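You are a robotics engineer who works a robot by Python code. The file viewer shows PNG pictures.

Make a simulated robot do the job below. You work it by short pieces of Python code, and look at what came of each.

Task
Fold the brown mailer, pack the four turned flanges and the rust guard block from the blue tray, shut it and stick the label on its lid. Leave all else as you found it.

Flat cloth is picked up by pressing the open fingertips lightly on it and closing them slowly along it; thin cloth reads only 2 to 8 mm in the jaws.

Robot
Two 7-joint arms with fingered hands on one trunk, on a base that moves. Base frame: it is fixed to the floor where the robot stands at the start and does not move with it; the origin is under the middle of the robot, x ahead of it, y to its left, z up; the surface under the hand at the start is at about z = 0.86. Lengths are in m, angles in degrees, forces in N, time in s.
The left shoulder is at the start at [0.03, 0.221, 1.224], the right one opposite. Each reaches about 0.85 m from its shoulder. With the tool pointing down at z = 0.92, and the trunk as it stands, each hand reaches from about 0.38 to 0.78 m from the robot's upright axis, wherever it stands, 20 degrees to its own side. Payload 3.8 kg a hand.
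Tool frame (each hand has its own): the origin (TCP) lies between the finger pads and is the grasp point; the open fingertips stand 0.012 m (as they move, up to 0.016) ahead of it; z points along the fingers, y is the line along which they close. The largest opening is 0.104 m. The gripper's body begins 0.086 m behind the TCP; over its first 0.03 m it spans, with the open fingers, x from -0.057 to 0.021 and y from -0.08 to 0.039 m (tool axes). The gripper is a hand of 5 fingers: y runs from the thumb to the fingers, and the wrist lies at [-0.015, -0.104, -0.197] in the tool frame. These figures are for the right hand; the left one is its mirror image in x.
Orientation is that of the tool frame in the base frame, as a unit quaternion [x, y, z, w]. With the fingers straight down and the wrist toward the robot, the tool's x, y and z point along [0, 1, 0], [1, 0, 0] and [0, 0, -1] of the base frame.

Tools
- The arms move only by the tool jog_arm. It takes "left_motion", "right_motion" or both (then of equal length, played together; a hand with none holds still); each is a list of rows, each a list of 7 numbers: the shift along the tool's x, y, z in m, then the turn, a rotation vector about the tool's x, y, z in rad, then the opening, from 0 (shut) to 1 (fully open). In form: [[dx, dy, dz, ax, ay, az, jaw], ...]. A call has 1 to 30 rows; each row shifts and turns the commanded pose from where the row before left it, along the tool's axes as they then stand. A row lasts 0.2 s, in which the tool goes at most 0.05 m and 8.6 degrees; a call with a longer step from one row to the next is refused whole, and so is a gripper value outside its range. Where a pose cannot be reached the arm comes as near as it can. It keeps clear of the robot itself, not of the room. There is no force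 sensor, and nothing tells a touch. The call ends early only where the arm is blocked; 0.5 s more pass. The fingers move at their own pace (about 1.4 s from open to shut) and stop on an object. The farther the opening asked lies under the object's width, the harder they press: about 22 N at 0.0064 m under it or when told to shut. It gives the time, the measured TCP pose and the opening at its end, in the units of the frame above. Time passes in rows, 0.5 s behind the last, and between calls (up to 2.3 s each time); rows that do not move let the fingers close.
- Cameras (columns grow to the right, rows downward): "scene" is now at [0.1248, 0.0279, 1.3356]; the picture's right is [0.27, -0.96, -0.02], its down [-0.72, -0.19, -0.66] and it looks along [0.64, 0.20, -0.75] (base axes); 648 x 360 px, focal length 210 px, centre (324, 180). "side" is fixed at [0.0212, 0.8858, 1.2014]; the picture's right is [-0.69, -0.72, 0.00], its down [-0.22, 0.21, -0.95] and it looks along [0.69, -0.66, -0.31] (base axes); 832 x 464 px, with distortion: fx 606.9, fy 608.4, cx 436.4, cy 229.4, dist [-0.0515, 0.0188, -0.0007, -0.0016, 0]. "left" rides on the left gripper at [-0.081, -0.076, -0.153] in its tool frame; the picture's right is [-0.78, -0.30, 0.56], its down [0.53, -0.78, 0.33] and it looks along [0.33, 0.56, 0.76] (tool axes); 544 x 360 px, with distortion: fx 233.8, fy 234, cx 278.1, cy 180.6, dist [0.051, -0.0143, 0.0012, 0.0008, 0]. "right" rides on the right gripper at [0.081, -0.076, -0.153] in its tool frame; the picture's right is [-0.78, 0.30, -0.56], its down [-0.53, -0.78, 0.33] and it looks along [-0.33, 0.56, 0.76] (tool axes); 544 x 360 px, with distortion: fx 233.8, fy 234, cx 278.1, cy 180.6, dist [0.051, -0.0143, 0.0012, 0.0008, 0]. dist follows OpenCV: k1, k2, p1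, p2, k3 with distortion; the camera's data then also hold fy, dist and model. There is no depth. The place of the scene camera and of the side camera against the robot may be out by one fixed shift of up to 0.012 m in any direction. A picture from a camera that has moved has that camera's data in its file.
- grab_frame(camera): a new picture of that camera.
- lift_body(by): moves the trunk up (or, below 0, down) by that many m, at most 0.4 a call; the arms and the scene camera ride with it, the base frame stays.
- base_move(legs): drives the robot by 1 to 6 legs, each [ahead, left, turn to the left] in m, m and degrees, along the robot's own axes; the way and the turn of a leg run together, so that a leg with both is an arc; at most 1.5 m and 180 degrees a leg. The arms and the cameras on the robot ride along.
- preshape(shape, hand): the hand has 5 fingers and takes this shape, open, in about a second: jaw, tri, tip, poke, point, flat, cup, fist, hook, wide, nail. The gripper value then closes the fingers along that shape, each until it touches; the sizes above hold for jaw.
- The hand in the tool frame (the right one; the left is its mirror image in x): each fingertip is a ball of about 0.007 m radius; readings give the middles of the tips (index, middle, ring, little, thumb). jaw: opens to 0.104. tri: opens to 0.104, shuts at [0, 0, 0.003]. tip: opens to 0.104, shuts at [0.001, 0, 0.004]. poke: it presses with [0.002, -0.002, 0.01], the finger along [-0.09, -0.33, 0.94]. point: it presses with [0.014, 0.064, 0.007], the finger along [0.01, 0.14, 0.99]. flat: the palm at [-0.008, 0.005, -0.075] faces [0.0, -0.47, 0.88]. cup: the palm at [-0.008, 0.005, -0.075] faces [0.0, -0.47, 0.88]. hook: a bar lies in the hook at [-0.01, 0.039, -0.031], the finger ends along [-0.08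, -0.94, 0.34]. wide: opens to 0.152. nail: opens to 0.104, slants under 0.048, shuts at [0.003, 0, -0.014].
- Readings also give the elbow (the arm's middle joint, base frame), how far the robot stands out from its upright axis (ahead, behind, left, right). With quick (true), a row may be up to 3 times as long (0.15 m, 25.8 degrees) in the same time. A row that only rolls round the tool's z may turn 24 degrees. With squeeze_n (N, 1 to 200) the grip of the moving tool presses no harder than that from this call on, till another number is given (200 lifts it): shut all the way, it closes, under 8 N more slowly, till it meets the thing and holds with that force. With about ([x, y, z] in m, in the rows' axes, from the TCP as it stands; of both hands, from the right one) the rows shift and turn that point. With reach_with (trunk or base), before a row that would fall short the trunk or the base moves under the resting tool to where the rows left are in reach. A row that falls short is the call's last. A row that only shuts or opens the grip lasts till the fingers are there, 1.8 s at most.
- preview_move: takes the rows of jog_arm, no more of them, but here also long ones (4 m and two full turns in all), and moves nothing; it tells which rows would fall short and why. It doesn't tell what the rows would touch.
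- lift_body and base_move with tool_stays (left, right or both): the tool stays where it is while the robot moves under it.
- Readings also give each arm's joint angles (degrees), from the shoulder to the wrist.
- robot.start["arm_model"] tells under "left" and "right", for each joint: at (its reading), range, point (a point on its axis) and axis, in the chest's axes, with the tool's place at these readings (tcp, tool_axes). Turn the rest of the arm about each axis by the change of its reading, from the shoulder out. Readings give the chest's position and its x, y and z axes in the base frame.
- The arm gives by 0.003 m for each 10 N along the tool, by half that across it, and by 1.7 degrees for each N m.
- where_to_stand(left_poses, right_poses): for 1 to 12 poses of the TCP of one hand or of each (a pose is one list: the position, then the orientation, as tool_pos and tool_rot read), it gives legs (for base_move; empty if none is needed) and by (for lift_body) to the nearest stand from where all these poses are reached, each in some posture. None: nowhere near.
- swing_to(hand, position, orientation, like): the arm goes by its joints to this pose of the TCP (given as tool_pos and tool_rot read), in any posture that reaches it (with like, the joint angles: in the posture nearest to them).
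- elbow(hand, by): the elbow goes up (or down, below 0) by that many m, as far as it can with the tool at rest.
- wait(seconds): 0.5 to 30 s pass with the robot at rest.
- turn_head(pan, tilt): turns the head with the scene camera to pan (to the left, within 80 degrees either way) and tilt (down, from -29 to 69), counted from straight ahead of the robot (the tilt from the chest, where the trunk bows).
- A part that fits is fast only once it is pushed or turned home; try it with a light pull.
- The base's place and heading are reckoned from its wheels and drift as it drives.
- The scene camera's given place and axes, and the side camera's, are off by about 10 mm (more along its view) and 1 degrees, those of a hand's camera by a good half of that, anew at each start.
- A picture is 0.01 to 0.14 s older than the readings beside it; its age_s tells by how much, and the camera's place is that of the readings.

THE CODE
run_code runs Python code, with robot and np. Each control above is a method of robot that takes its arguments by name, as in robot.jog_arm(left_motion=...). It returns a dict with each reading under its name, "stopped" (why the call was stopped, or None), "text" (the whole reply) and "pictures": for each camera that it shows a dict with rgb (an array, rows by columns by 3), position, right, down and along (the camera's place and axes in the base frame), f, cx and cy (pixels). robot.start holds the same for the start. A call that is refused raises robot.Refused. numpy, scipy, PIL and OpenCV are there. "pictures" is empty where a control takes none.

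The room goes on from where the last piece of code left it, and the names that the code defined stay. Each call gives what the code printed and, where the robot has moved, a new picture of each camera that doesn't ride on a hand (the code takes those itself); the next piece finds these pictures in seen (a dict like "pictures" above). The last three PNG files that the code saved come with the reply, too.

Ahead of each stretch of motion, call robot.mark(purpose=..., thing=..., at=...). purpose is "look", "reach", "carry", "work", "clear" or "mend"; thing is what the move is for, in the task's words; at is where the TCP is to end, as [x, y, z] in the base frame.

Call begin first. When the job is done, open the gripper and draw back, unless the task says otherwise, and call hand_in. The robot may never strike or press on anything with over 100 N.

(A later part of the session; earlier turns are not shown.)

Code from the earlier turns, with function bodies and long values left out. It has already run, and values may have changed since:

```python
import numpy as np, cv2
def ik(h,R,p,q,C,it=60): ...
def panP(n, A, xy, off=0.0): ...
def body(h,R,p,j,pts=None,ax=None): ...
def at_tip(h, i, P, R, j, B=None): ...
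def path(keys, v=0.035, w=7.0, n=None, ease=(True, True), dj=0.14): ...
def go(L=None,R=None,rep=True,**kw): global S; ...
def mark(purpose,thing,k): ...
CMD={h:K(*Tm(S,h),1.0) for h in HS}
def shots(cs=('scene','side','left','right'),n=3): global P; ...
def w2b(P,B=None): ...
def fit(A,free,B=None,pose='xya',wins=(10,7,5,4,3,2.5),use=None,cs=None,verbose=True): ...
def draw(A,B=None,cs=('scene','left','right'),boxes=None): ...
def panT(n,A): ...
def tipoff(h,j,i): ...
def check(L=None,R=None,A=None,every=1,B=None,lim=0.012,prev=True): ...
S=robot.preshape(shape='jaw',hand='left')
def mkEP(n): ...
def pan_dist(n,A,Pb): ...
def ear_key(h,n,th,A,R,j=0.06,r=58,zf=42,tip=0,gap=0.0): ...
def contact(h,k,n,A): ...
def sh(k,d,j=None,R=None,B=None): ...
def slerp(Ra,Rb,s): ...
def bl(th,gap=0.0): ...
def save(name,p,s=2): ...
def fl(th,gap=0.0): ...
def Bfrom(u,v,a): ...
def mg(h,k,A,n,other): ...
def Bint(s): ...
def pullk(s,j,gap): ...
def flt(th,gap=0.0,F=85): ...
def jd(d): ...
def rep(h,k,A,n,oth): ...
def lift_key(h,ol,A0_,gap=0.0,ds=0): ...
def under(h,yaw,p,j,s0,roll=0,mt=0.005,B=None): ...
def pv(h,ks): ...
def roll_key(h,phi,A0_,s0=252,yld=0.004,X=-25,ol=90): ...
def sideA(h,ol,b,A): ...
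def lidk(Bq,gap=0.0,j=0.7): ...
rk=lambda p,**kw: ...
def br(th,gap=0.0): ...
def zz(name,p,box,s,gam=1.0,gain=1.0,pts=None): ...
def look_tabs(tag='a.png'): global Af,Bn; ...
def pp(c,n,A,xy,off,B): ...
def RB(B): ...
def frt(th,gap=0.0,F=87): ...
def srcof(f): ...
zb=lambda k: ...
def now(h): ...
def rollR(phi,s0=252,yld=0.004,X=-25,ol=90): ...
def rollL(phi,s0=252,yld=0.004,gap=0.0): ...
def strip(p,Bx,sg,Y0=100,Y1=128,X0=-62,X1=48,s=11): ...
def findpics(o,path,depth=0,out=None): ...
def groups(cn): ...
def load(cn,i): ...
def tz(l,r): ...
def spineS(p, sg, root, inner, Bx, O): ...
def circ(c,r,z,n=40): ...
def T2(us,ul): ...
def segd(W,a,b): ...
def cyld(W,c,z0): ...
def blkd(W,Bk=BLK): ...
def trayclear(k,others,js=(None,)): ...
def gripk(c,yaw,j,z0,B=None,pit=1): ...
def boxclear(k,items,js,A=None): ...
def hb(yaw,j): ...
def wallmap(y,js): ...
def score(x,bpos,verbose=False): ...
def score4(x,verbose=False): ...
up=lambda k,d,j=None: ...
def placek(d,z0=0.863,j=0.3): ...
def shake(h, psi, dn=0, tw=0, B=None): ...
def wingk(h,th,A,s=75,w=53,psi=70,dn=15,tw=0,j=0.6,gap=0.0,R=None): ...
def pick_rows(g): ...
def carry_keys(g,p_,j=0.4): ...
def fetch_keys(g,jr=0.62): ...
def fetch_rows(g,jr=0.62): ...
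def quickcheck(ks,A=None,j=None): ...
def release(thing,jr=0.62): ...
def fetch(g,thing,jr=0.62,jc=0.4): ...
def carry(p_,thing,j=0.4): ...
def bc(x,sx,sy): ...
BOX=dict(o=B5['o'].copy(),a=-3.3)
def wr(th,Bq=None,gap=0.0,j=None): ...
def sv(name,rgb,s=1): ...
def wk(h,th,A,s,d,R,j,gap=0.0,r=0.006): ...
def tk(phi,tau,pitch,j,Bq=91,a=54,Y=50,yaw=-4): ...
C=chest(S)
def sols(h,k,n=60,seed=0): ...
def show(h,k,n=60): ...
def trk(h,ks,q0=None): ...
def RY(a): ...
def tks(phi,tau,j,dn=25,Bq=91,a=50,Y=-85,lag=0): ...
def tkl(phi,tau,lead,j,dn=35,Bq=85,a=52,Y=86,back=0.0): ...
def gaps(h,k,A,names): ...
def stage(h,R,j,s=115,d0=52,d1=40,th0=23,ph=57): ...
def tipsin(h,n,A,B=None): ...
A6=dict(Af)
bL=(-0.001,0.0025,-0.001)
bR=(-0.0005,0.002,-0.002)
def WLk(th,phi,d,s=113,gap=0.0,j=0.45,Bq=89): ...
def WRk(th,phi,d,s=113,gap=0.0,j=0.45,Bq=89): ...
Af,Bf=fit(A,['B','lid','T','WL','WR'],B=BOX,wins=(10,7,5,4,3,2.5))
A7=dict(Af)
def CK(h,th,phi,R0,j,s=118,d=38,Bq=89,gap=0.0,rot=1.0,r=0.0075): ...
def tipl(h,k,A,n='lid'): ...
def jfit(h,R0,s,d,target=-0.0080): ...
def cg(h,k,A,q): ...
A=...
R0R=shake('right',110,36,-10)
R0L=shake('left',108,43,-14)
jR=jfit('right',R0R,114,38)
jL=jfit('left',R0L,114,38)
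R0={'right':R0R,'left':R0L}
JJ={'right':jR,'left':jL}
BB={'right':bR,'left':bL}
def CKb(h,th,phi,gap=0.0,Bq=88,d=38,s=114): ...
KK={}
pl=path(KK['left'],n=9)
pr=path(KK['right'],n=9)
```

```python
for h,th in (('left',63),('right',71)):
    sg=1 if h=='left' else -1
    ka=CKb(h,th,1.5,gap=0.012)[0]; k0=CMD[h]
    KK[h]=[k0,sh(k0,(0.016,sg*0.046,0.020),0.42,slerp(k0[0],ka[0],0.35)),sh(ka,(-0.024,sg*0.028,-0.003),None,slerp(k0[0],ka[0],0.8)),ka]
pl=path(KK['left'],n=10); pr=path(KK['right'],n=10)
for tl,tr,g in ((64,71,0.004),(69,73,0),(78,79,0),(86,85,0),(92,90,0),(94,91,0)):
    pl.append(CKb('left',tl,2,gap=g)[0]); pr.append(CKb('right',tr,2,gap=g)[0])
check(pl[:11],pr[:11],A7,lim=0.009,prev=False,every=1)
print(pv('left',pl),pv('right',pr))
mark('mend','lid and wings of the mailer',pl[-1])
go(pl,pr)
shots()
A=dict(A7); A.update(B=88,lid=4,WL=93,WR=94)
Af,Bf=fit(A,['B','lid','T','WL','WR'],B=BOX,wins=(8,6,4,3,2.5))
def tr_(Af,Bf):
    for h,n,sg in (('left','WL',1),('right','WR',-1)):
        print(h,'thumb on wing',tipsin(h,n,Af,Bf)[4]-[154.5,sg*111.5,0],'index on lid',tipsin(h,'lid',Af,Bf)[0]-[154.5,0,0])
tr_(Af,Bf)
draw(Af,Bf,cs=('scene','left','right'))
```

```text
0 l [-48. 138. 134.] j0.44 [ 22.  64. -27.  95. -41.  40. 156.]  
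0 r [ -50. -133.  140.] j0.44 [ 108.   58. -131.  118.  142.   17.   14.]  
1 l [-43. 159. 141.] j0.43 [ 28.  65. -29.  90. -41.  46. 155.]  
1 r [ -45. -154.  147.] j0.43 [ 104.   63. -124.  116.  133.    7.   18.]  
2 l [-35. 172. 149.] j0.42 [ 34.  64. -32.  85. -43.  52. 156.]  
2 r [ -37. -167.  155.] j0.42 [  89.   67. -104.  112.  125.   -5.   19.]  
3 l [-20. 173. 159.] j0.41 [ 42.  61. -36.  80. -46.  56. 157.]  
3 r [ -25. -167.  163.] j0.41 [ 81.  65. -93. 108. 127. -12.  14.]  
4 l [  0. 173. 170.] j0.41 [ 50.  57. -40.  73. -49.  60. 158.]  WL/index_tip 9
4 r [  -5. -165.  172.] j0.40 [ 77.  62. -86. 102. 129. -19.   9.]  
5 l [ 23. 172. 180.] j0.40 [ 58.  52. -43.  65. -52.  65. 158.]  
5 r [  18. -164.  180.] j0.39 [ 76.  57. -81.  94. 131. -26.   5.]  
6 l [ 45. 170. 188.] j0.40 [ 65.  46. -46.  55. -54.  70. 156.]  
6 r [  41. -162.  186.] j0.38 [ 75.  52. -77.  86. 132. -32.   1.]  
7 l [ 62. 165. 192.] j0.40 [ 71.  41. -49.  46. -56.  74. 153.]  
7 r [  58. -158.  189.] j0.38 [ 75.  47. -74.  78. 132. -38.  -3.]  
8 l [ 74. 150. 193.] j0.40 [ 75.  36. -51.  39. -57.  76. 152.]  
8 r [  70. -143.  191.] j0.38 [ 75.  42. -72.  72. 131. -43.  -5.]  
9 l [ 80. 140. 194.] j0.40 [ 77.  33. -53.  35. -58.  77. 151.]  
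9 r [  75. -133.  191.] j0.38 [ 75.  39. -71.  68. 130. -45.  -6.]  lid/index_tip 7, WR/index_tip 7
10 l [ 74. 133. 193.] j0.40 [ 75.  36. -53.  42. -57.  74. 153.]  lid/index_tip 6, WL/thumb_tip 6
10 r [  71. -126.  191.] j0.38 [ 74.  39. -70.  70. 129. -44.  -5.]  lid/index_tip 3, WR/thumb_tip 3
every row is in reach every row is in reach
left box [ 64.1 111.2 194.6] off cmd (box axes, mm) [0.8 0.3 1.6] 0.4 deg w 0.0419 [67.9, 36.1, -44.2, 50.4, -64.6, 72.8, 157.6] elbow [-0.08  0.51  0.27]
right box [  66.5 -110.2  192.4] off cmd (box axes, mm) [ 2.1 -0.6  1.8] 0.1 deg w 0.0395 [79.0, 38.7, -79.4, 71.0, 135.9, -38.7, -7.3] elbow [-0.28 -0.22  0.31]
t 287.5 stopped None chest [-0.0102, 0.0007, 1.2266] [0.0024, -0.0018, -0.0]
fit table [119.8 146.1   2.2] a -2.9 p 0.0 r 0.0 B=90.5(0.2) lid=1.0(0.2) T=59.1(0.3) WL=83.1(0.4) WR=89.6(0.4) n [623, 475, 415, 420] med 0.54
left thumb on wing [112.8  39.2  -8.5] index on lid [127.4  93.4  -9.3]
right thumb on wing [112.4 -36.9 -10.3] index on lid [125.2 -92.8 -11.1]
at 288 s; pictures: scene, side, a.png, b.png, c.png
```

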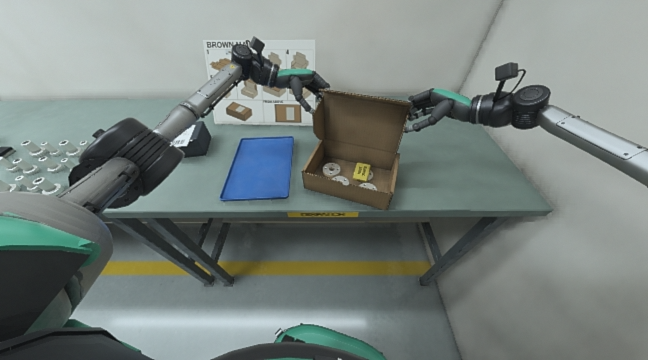

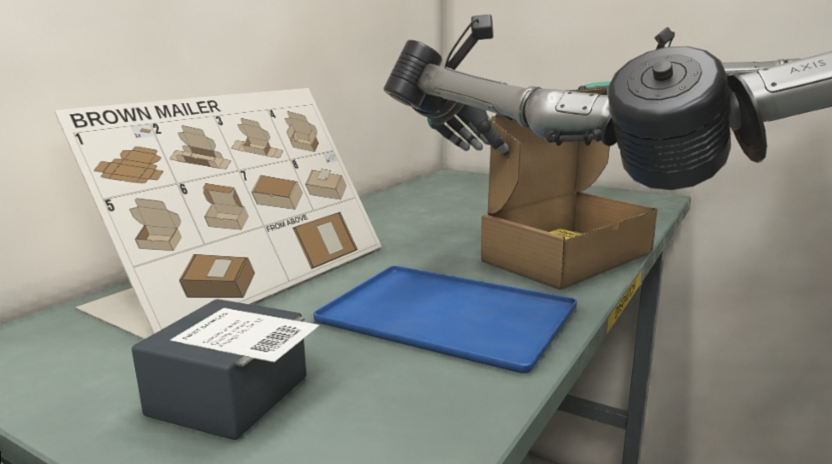

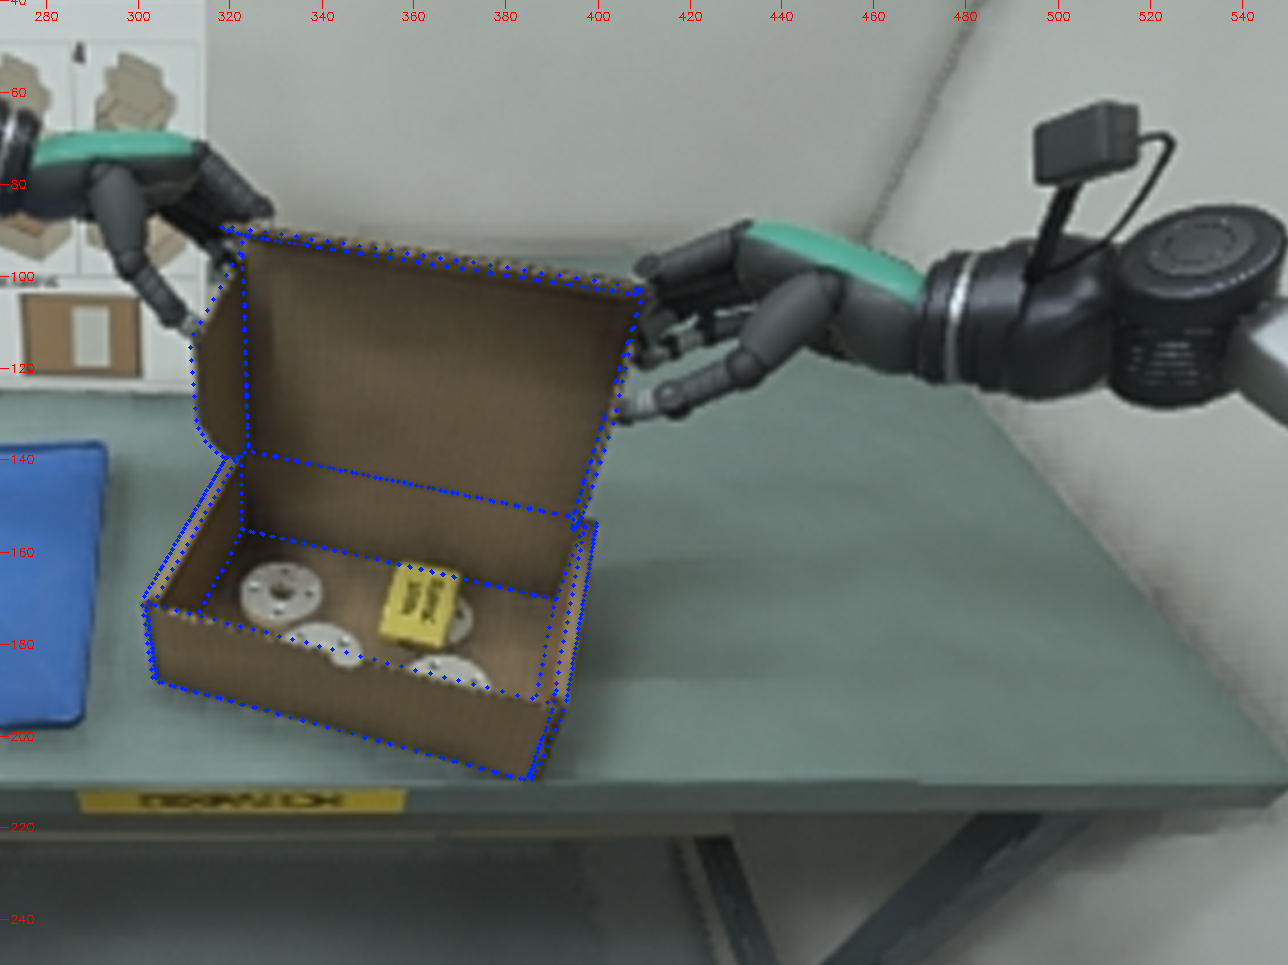

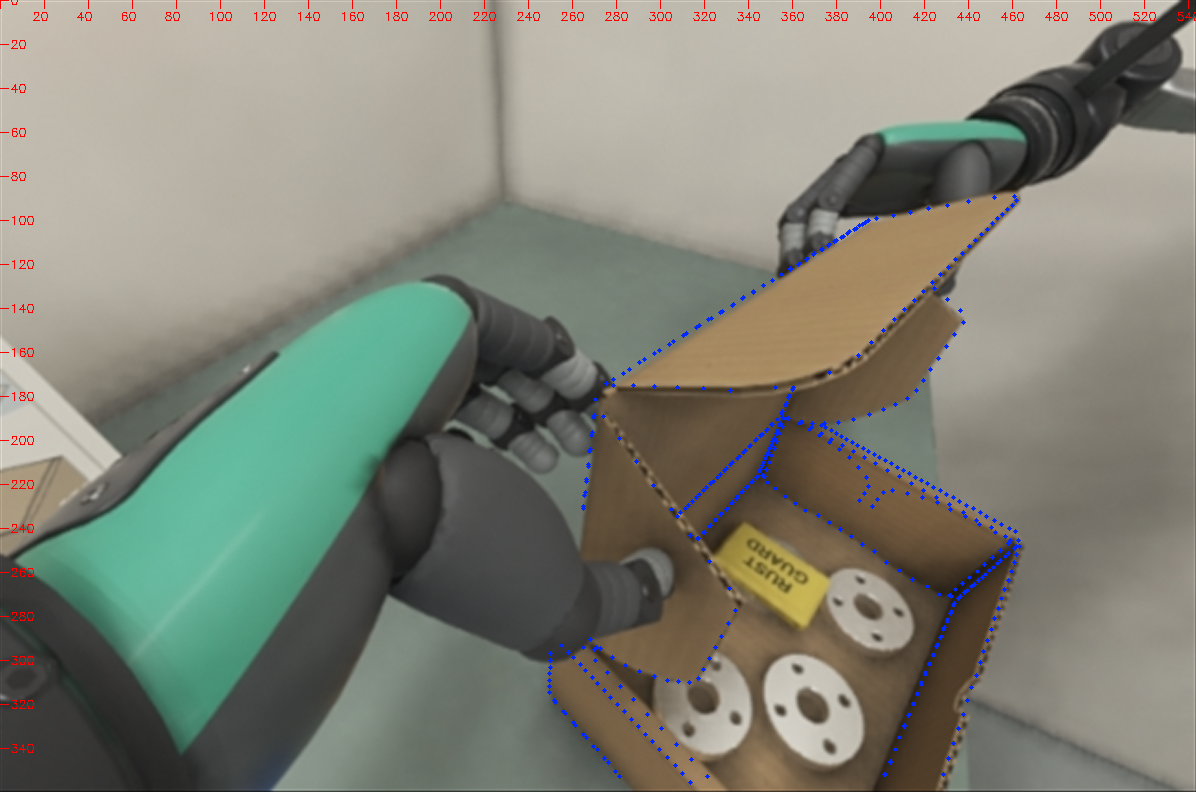

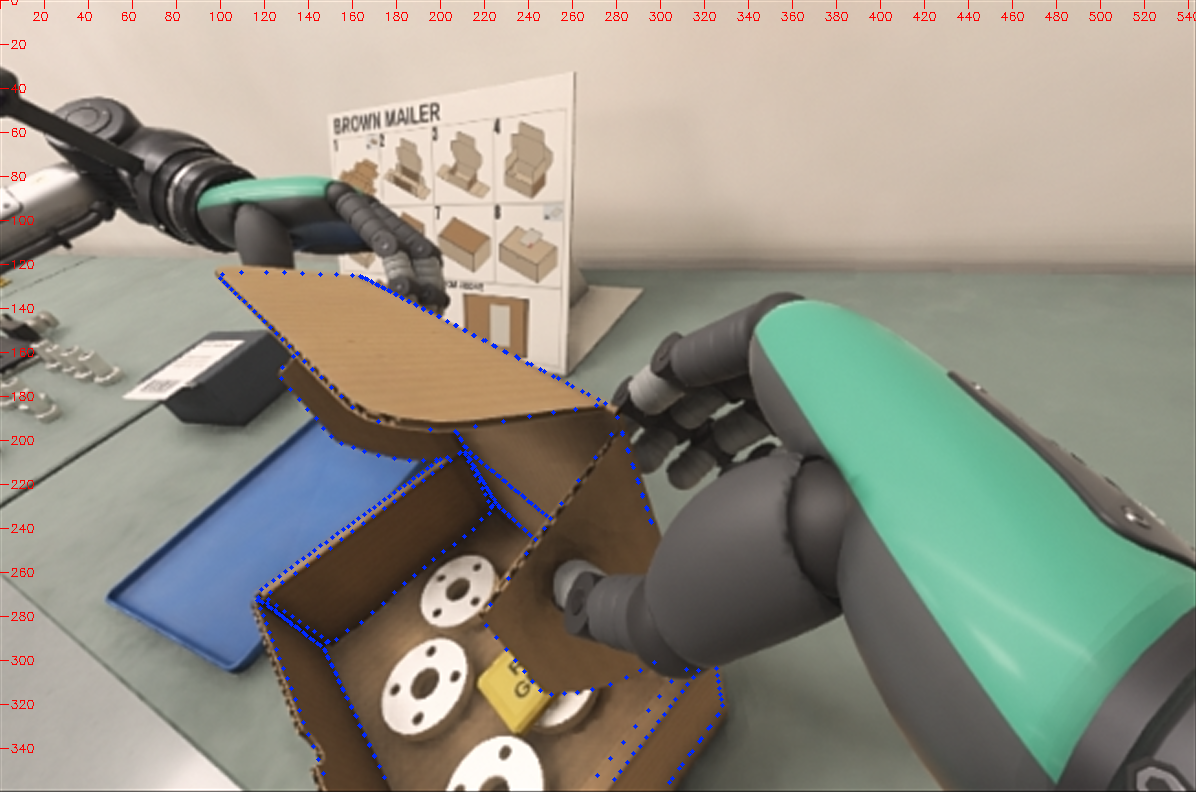

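```python
EX={'left':0.0080,'right':0.0038}; TH0={'left':94,'right':91}
def PULL(h,phi,f=1.0,Bq=None,ex=0.0):
    sg=1 if h=='left' else -1
    k=CKb(h,TH0[h],phi,Bq=np.interp(phi,[2,10],[88,91]) if Bq is None else Bq)[0]
    return sh(k,(0,-sg*(EX[h]*f+ex),0))
seq=[(2,0.35),(2.5,0.75),(4,1),(7,1),(10,1),(12,1)]
pl=[PULL('left',p,f) for p,f in seq]; pr=[PULL('right',p,f) for p,f in seq]
mark('work','lid and wings of the mailer',pl[-1])
go(pl,pr)
shots()
A=dict(A7); A.update(B=91,lid=10,WL=94,WR=94,T=58)
Af,Bf=fit(A,['B','lid','T','WL','WR'],B=BOX,wins=(8,6,4,3,2.5))
tr_(Af,Bf)
draw(Af,Bf,cs=('scene','left','right'))
```

```text
left box [ 39.4 101.7 188.9] off cmd (box axes, mm) [ 0.6 -1.2  0.8] 0.1 deg w 0.041 [56.8, 44.1, -39.7, 69.3, -62.1, 62.5, 154.0] elbow [-0.11  0.56  0.25]
right box [  41.5 -107.1  185.5] off cmd (box axes, mm) [ 1.5 -1.3 -0.4] 0.2 deg w 0.0393 [75.7, 44.8, -79.1, 83.5, 134.8, -28.2, -14.1] elbow [-0.31 -0.24  0.3 ]
t 289.2 stopped None chest [-0.0093, -0.001, 1.225] [0.0024, -0.0018, -0.0]
fit table [119.6 144.7   2.2] a -2.8 p 0.0 r 0.0 B=91.9(0.2) lid=10.5(0.3) T=57.5(0.3) WL=97.9(0.4) WR=93.6(0.4) n [596, 361, 440, 400] med 0.53
left thumb on wing [113.6  36.8  -9.4] index on lid [126.6  85.6  -9. ]
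right thumb on wing [111.4 -38.   -6.7] index on lid [123.  -88.2  -9.8]
at 289 s; pictures: scene, side, a.png, b.png, c.png
```

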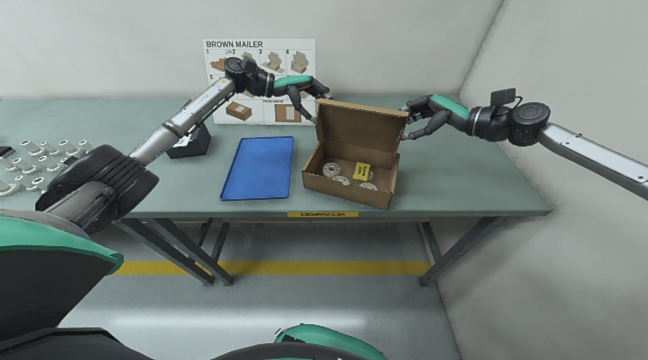

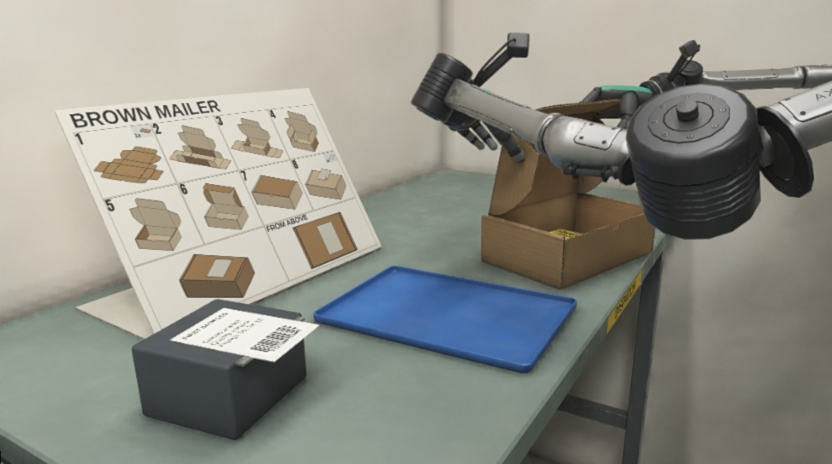

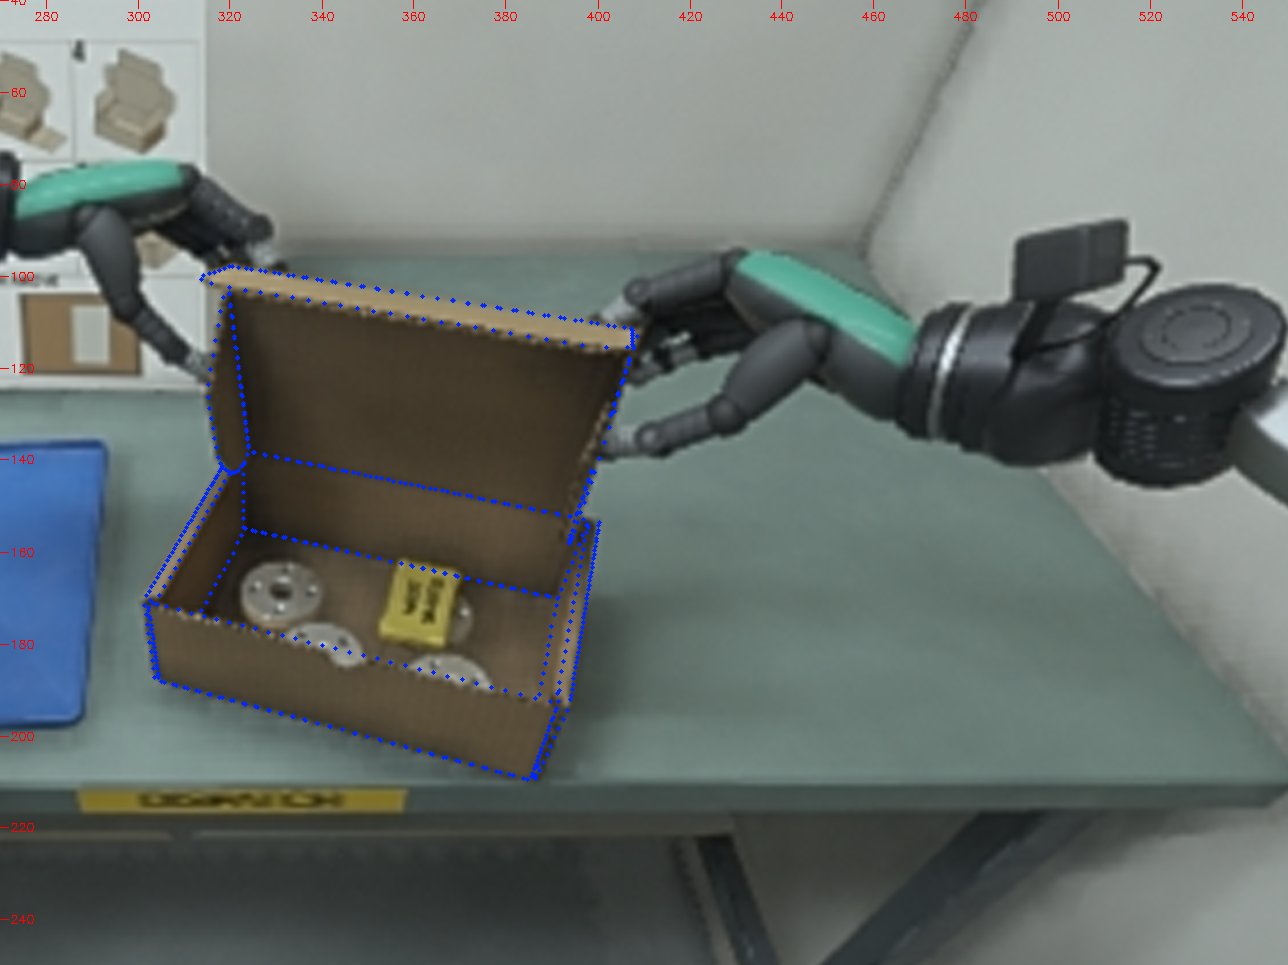

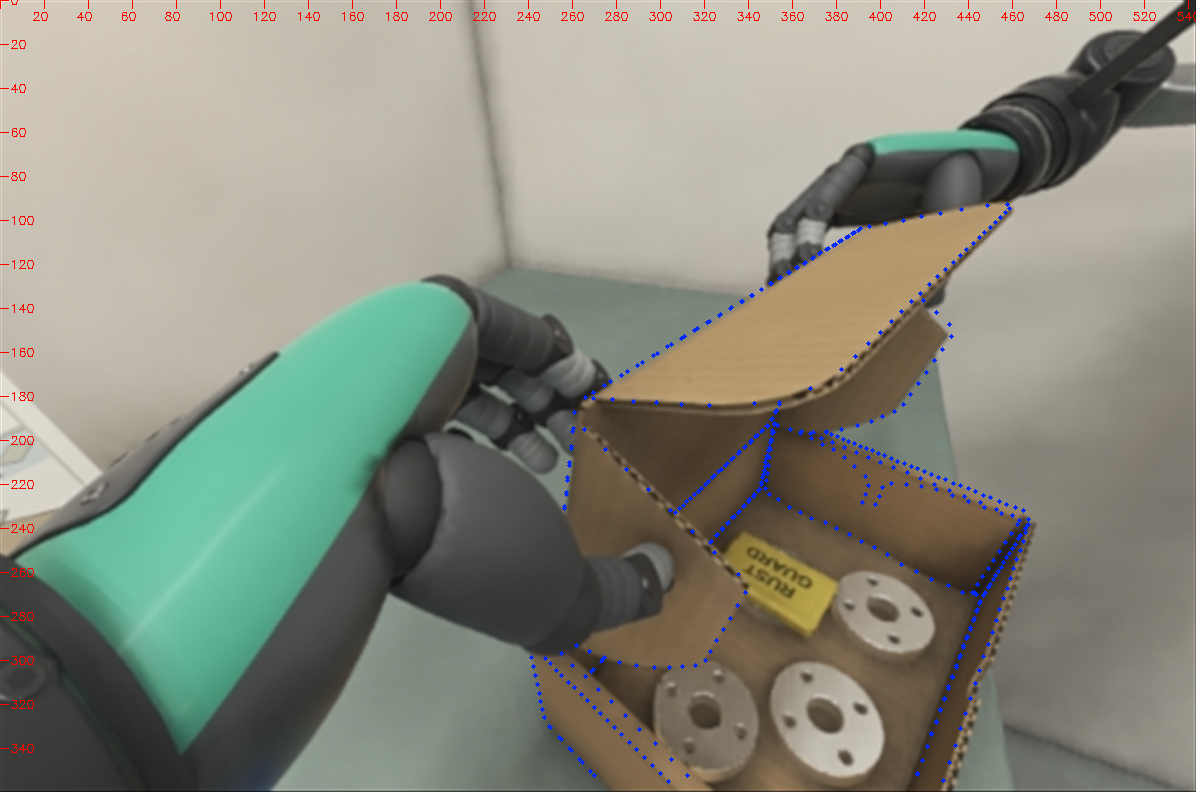

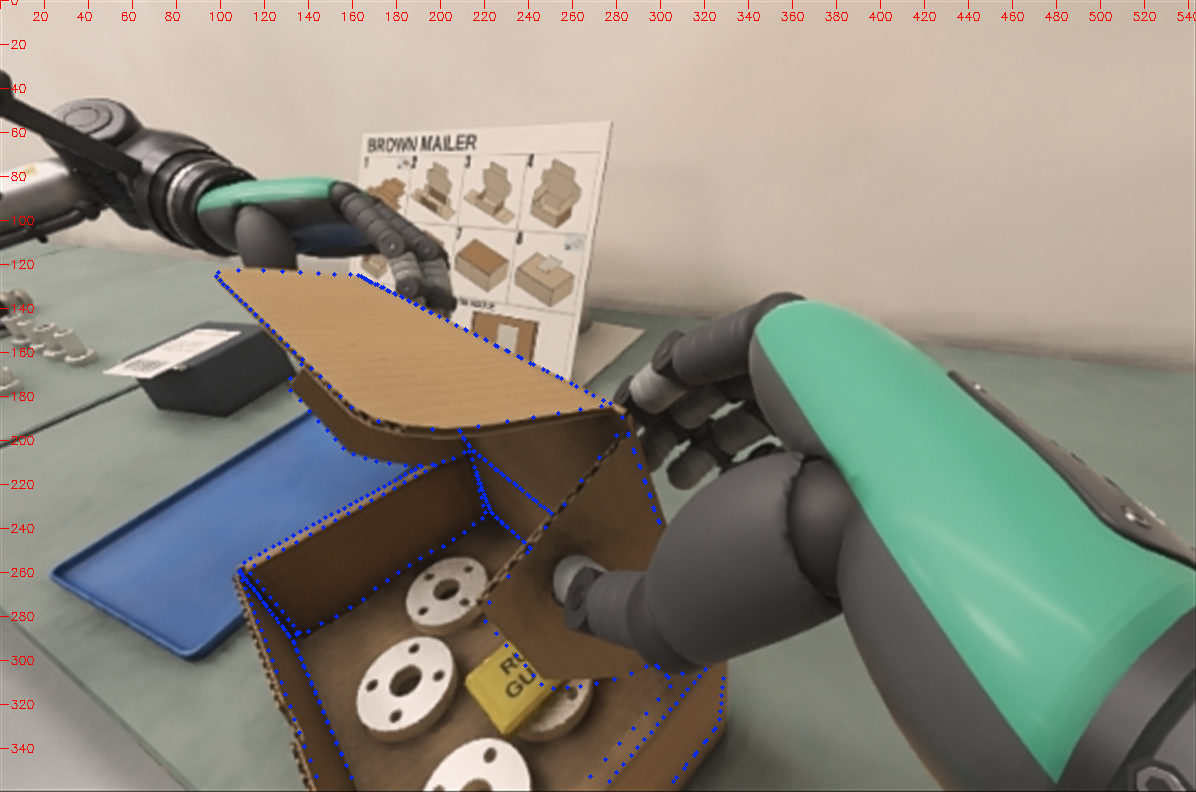

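```python
PH=[14,17,20,23,26,28,29]
pl=[PULL('left',p,1,ex=-0.0008) for p in PH]; pr=[PULL('right',p,1) for p in PH]
mark('work','lid and wings of the mailer',pl[-1])
go(pl,pr)
shots()
A=dict(A7); A.update(B=92,lid=26,WL=96,WR=95,T=58)
Af,Bf=fit(A,['B','lid','T','WL','WR'],B=BOX,wins=(8,6,4,3,2.5))
tr_(Af,Bf); print(S['left_fingertips'][0],S['right_fingertips'][0])
draw(Af,Bf,cs=('scene','left','right'))
```

```text
left box [  6.8 101.7 173.7] off cmd (box axes, mm) [-0.1 -2.   1.8] 0.2 deg w 0.0402 [39.8, 50.3, -30.1, 84.5, -55.9, 51.2, 136.3] elbow [-0.15  0.59  0.22]
right box [   7.8 -107.6  170.4] off cmd (box axes, mm) [-0.6 -1.8  0.5] 0.2 deg w 0.0399 [62.0, 50.3, -69.6, 96.3, 131.9, -17.6, -31.9] elbow [-0.35 -0.25  0.26]
t 291.2 stopped None chest [-0.0091, 0.0003, 1.2259] [0.0024, -0.0018, -0.0]
fit table [117.7 146.1   2.2] a -3.5 p 0.0 r 0.0 B=91.1(0.2) lid=27.7(0.2) T=56.9(0.2) WL=96.7(0.4) WR=96.4(0.5) n [549, 338, 410, 341] med 0.49
left thumb on wing [114.7  37.   -8.4] index on lid [127.7  85.5  -7.8]
right thumb on wing [112.6 -36.2 -10.2] index on lid [123.9 -88.7  -8.3]
[-0.0054, 0.0269, 0.0035] [0.0058, 0.0271, 0.0038]
at 291 s; pictures: scene, side, a.png, b.png, c.png
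```

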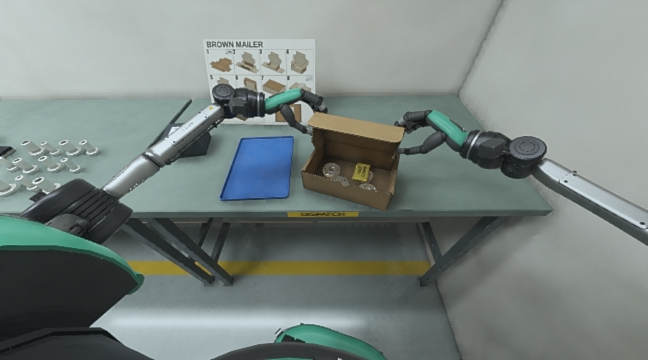

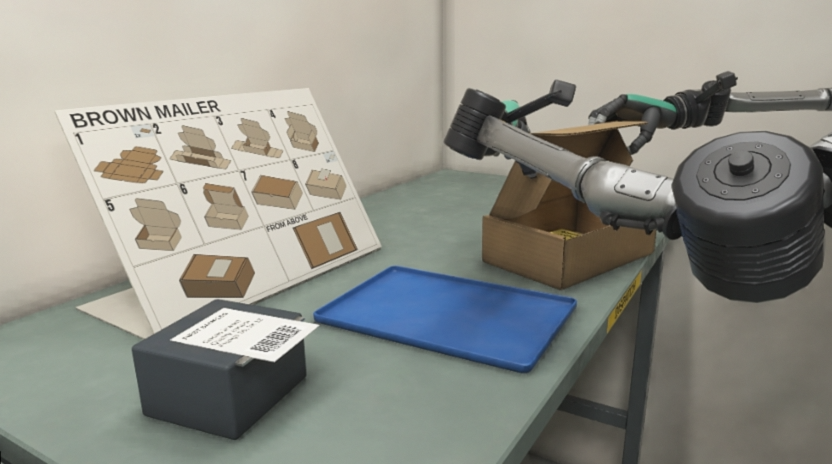

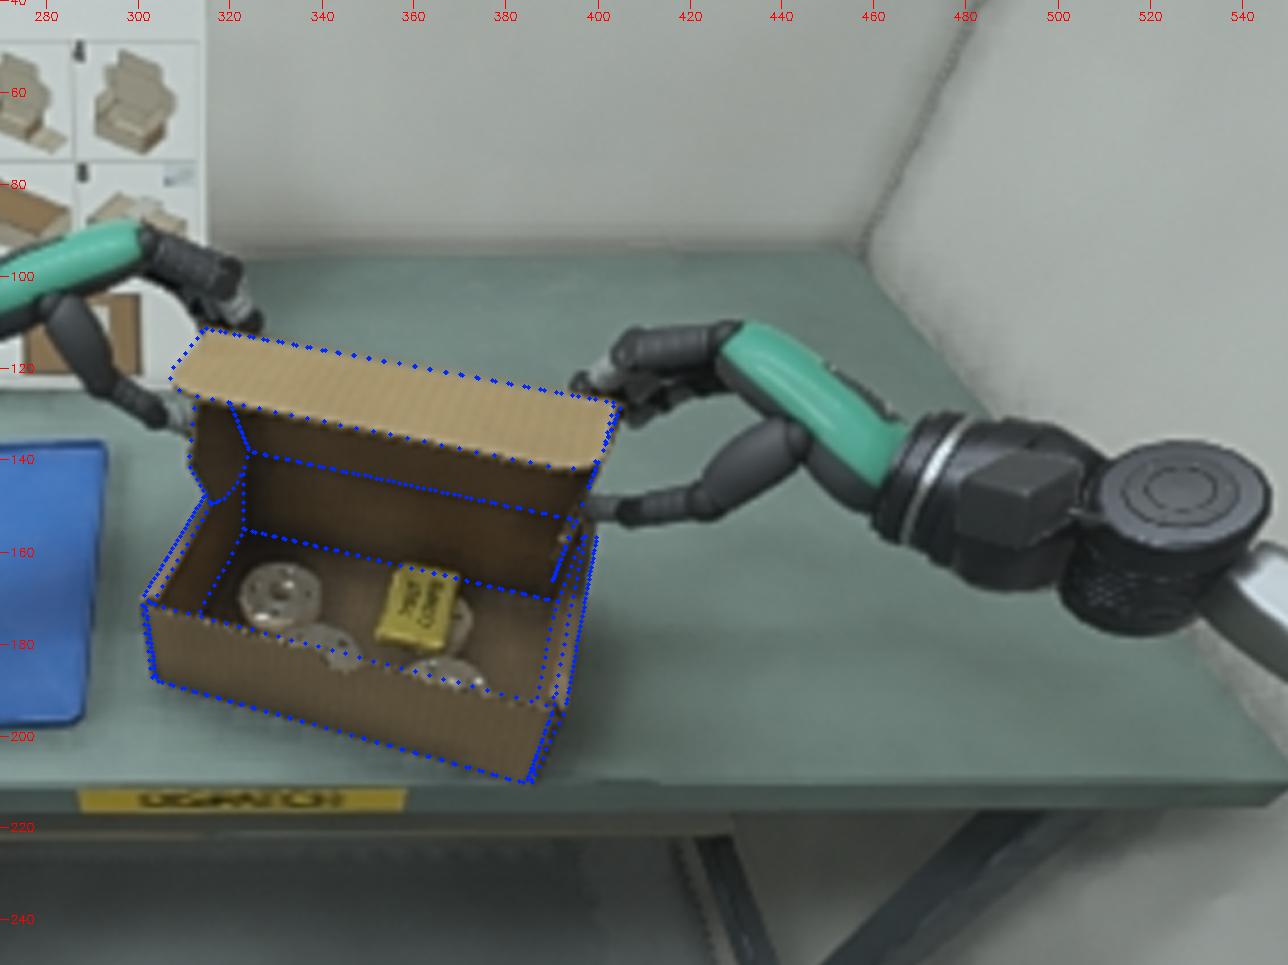

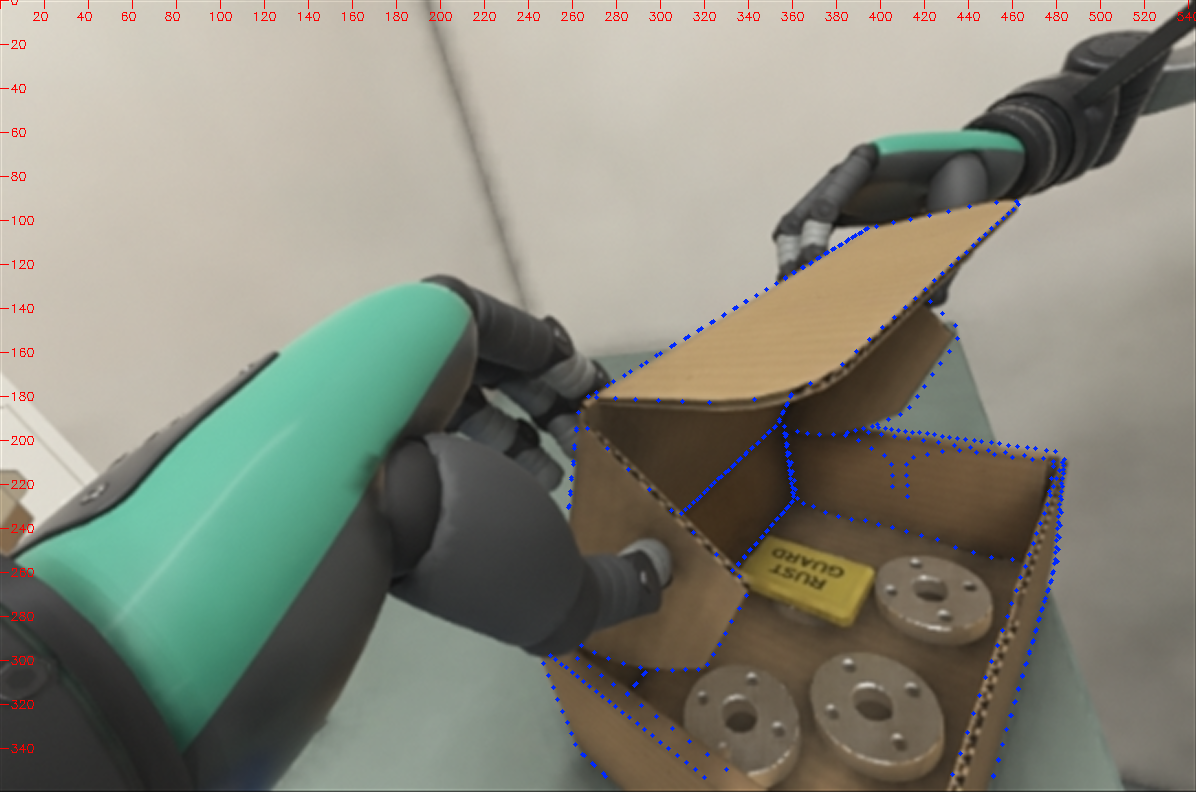

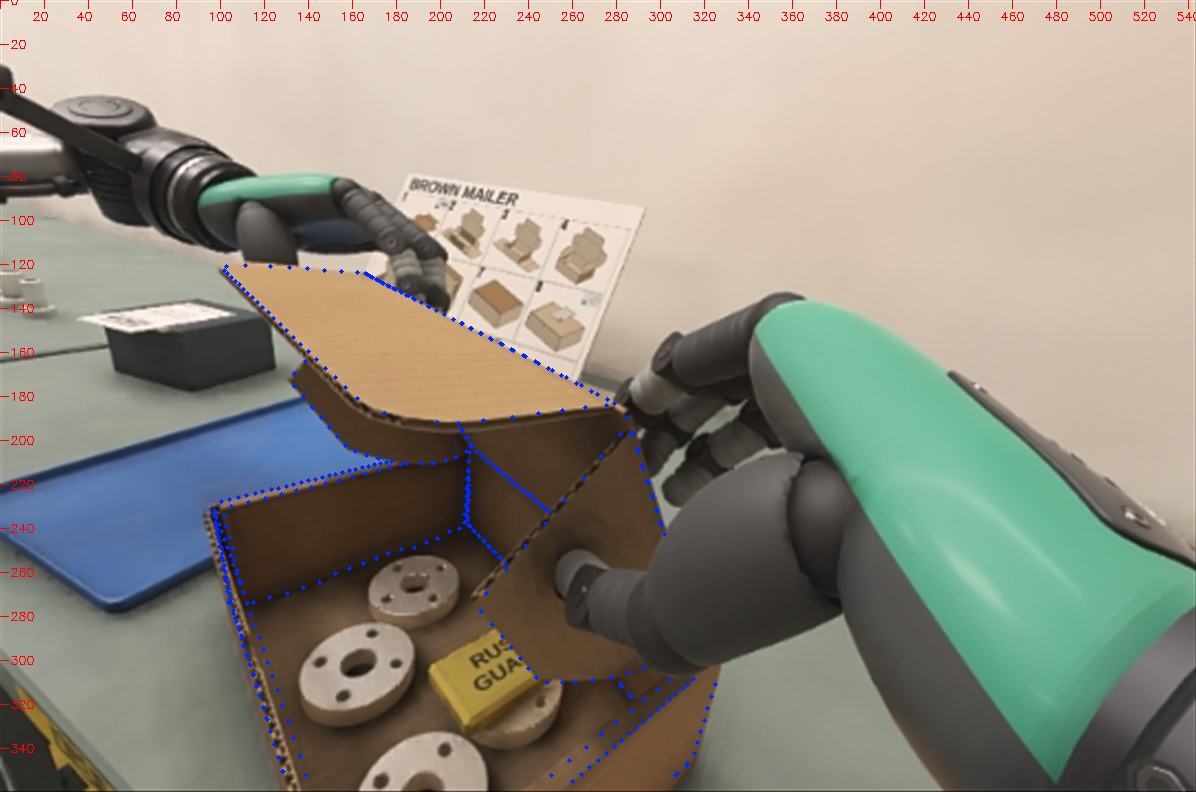

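```python
PH=[31,35,39.5,44,48.5,52.5,55.5,57]
pl=[PULL('left',p,1,ex=np.interp(p,[29,50],[-0.0008,-0.0028])) for p in PH]; pr=[PULL('right',p,1,ex=np.interp(p,[29,50],[0,-0.002])) for p in PH]
A=dict(A7); A.update(B=91,lid=56,WL=93,WR=93,T=57)
check(pl[-1:],pr[-1:],A,lim=0.03,prev=False)
print(pv('left',pl),pv('right',pr))
mark('work','lid and wings of the mailer',pl[-1])
go(pl,pr)
shots()
Af,Bf=fit(A,['B','lid','T','WL','WR'],B=BOX,wins=(8,6,4,3,2.5))
tr_(Af,Bf); print(S['left_fingertips'],S['right_fingertips'])
draw(Af,Bf,cs=('scene','left','right'))
```

```text
0 l [-31. 106. 127.] j0.40 [ 15.  43. -12.  91. -45.  51.  93.]  FL/thumb_tip 24, lid/index_tip -3, T/index 8, WL/thumb_tip -2, OL/thumb_tip 19, SL/thumb_tip 19, IL/thumb_tip 20
0 r [ -30. -108.  126.] j0.38 [ 23.  40. -36. 102. 132. -22. -80.]  FR/thumb_tip 23, lid/index_tip -3, T/index 12, WR/thumb_tip -1, OR/thumb_tip 19, SR/thumb_tip 19, IR/thumb_tip 19
every row is in reach every row is in reach
left box [-30.9 104.8 129.1] off cmd (box axes, mm) [ 0.5 -0.9  1.9] 0.2 deg w 0.038 [14.6, 42.1, -10.2, 91.1, -47.0, 51.1, 94.7] elbow [-0.22  0.59  0.15]
right box [ -28.6 -109.6  127.2] off cmd (box axes, mm) [ 0.9 -1.8  1.3] 0.3 deg w 0.0358 [24.3, 40.9, -36.9, 102.0, 133.8, -21.5, -80.5] elbow [-0.42 -0.2   0.15]
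t 293.5 stopped None chest [-0.0092, 0.0003, 1.2257] [0.0024, -0.0018, -0.0]
fit table [115.9 146.    2.2] a -3.3 p 0.0 r 0.0 B=90.0(0.2) lid=56.9(0.2) T=57.2(0.3) WL=95.0(0.8) WR=92.4(0.7) n [352, 149, 396, 354] med 0.50
left thumb on wing [113.1  37.  -10.4] index on lid [125.7  88.5  -9.1]
right thumb on wing [111.4 -37.1  -8.4] index on lid [123.4 -90.   -9.3]
[[-0.0053, 0.0272, 0.0045], [0.0106, 0.0271, 0.004], [0.0285, 0.0212, 0.0017], [0.0432, 0.0233, -0.0119], [-0.0002, -0.0281, 0.0032]] [[0.0058, 0.0271, 0.0038], [-0.0109, 0.0248, 0.0038], [-0.0284, 0.0194, 0.0014], [-0.0431, 0.0227, -0.0121], [-0.0006, -0.027, 0.003]]
at 294 s; pictures: scene, side, a.png, b.png, c.png
```

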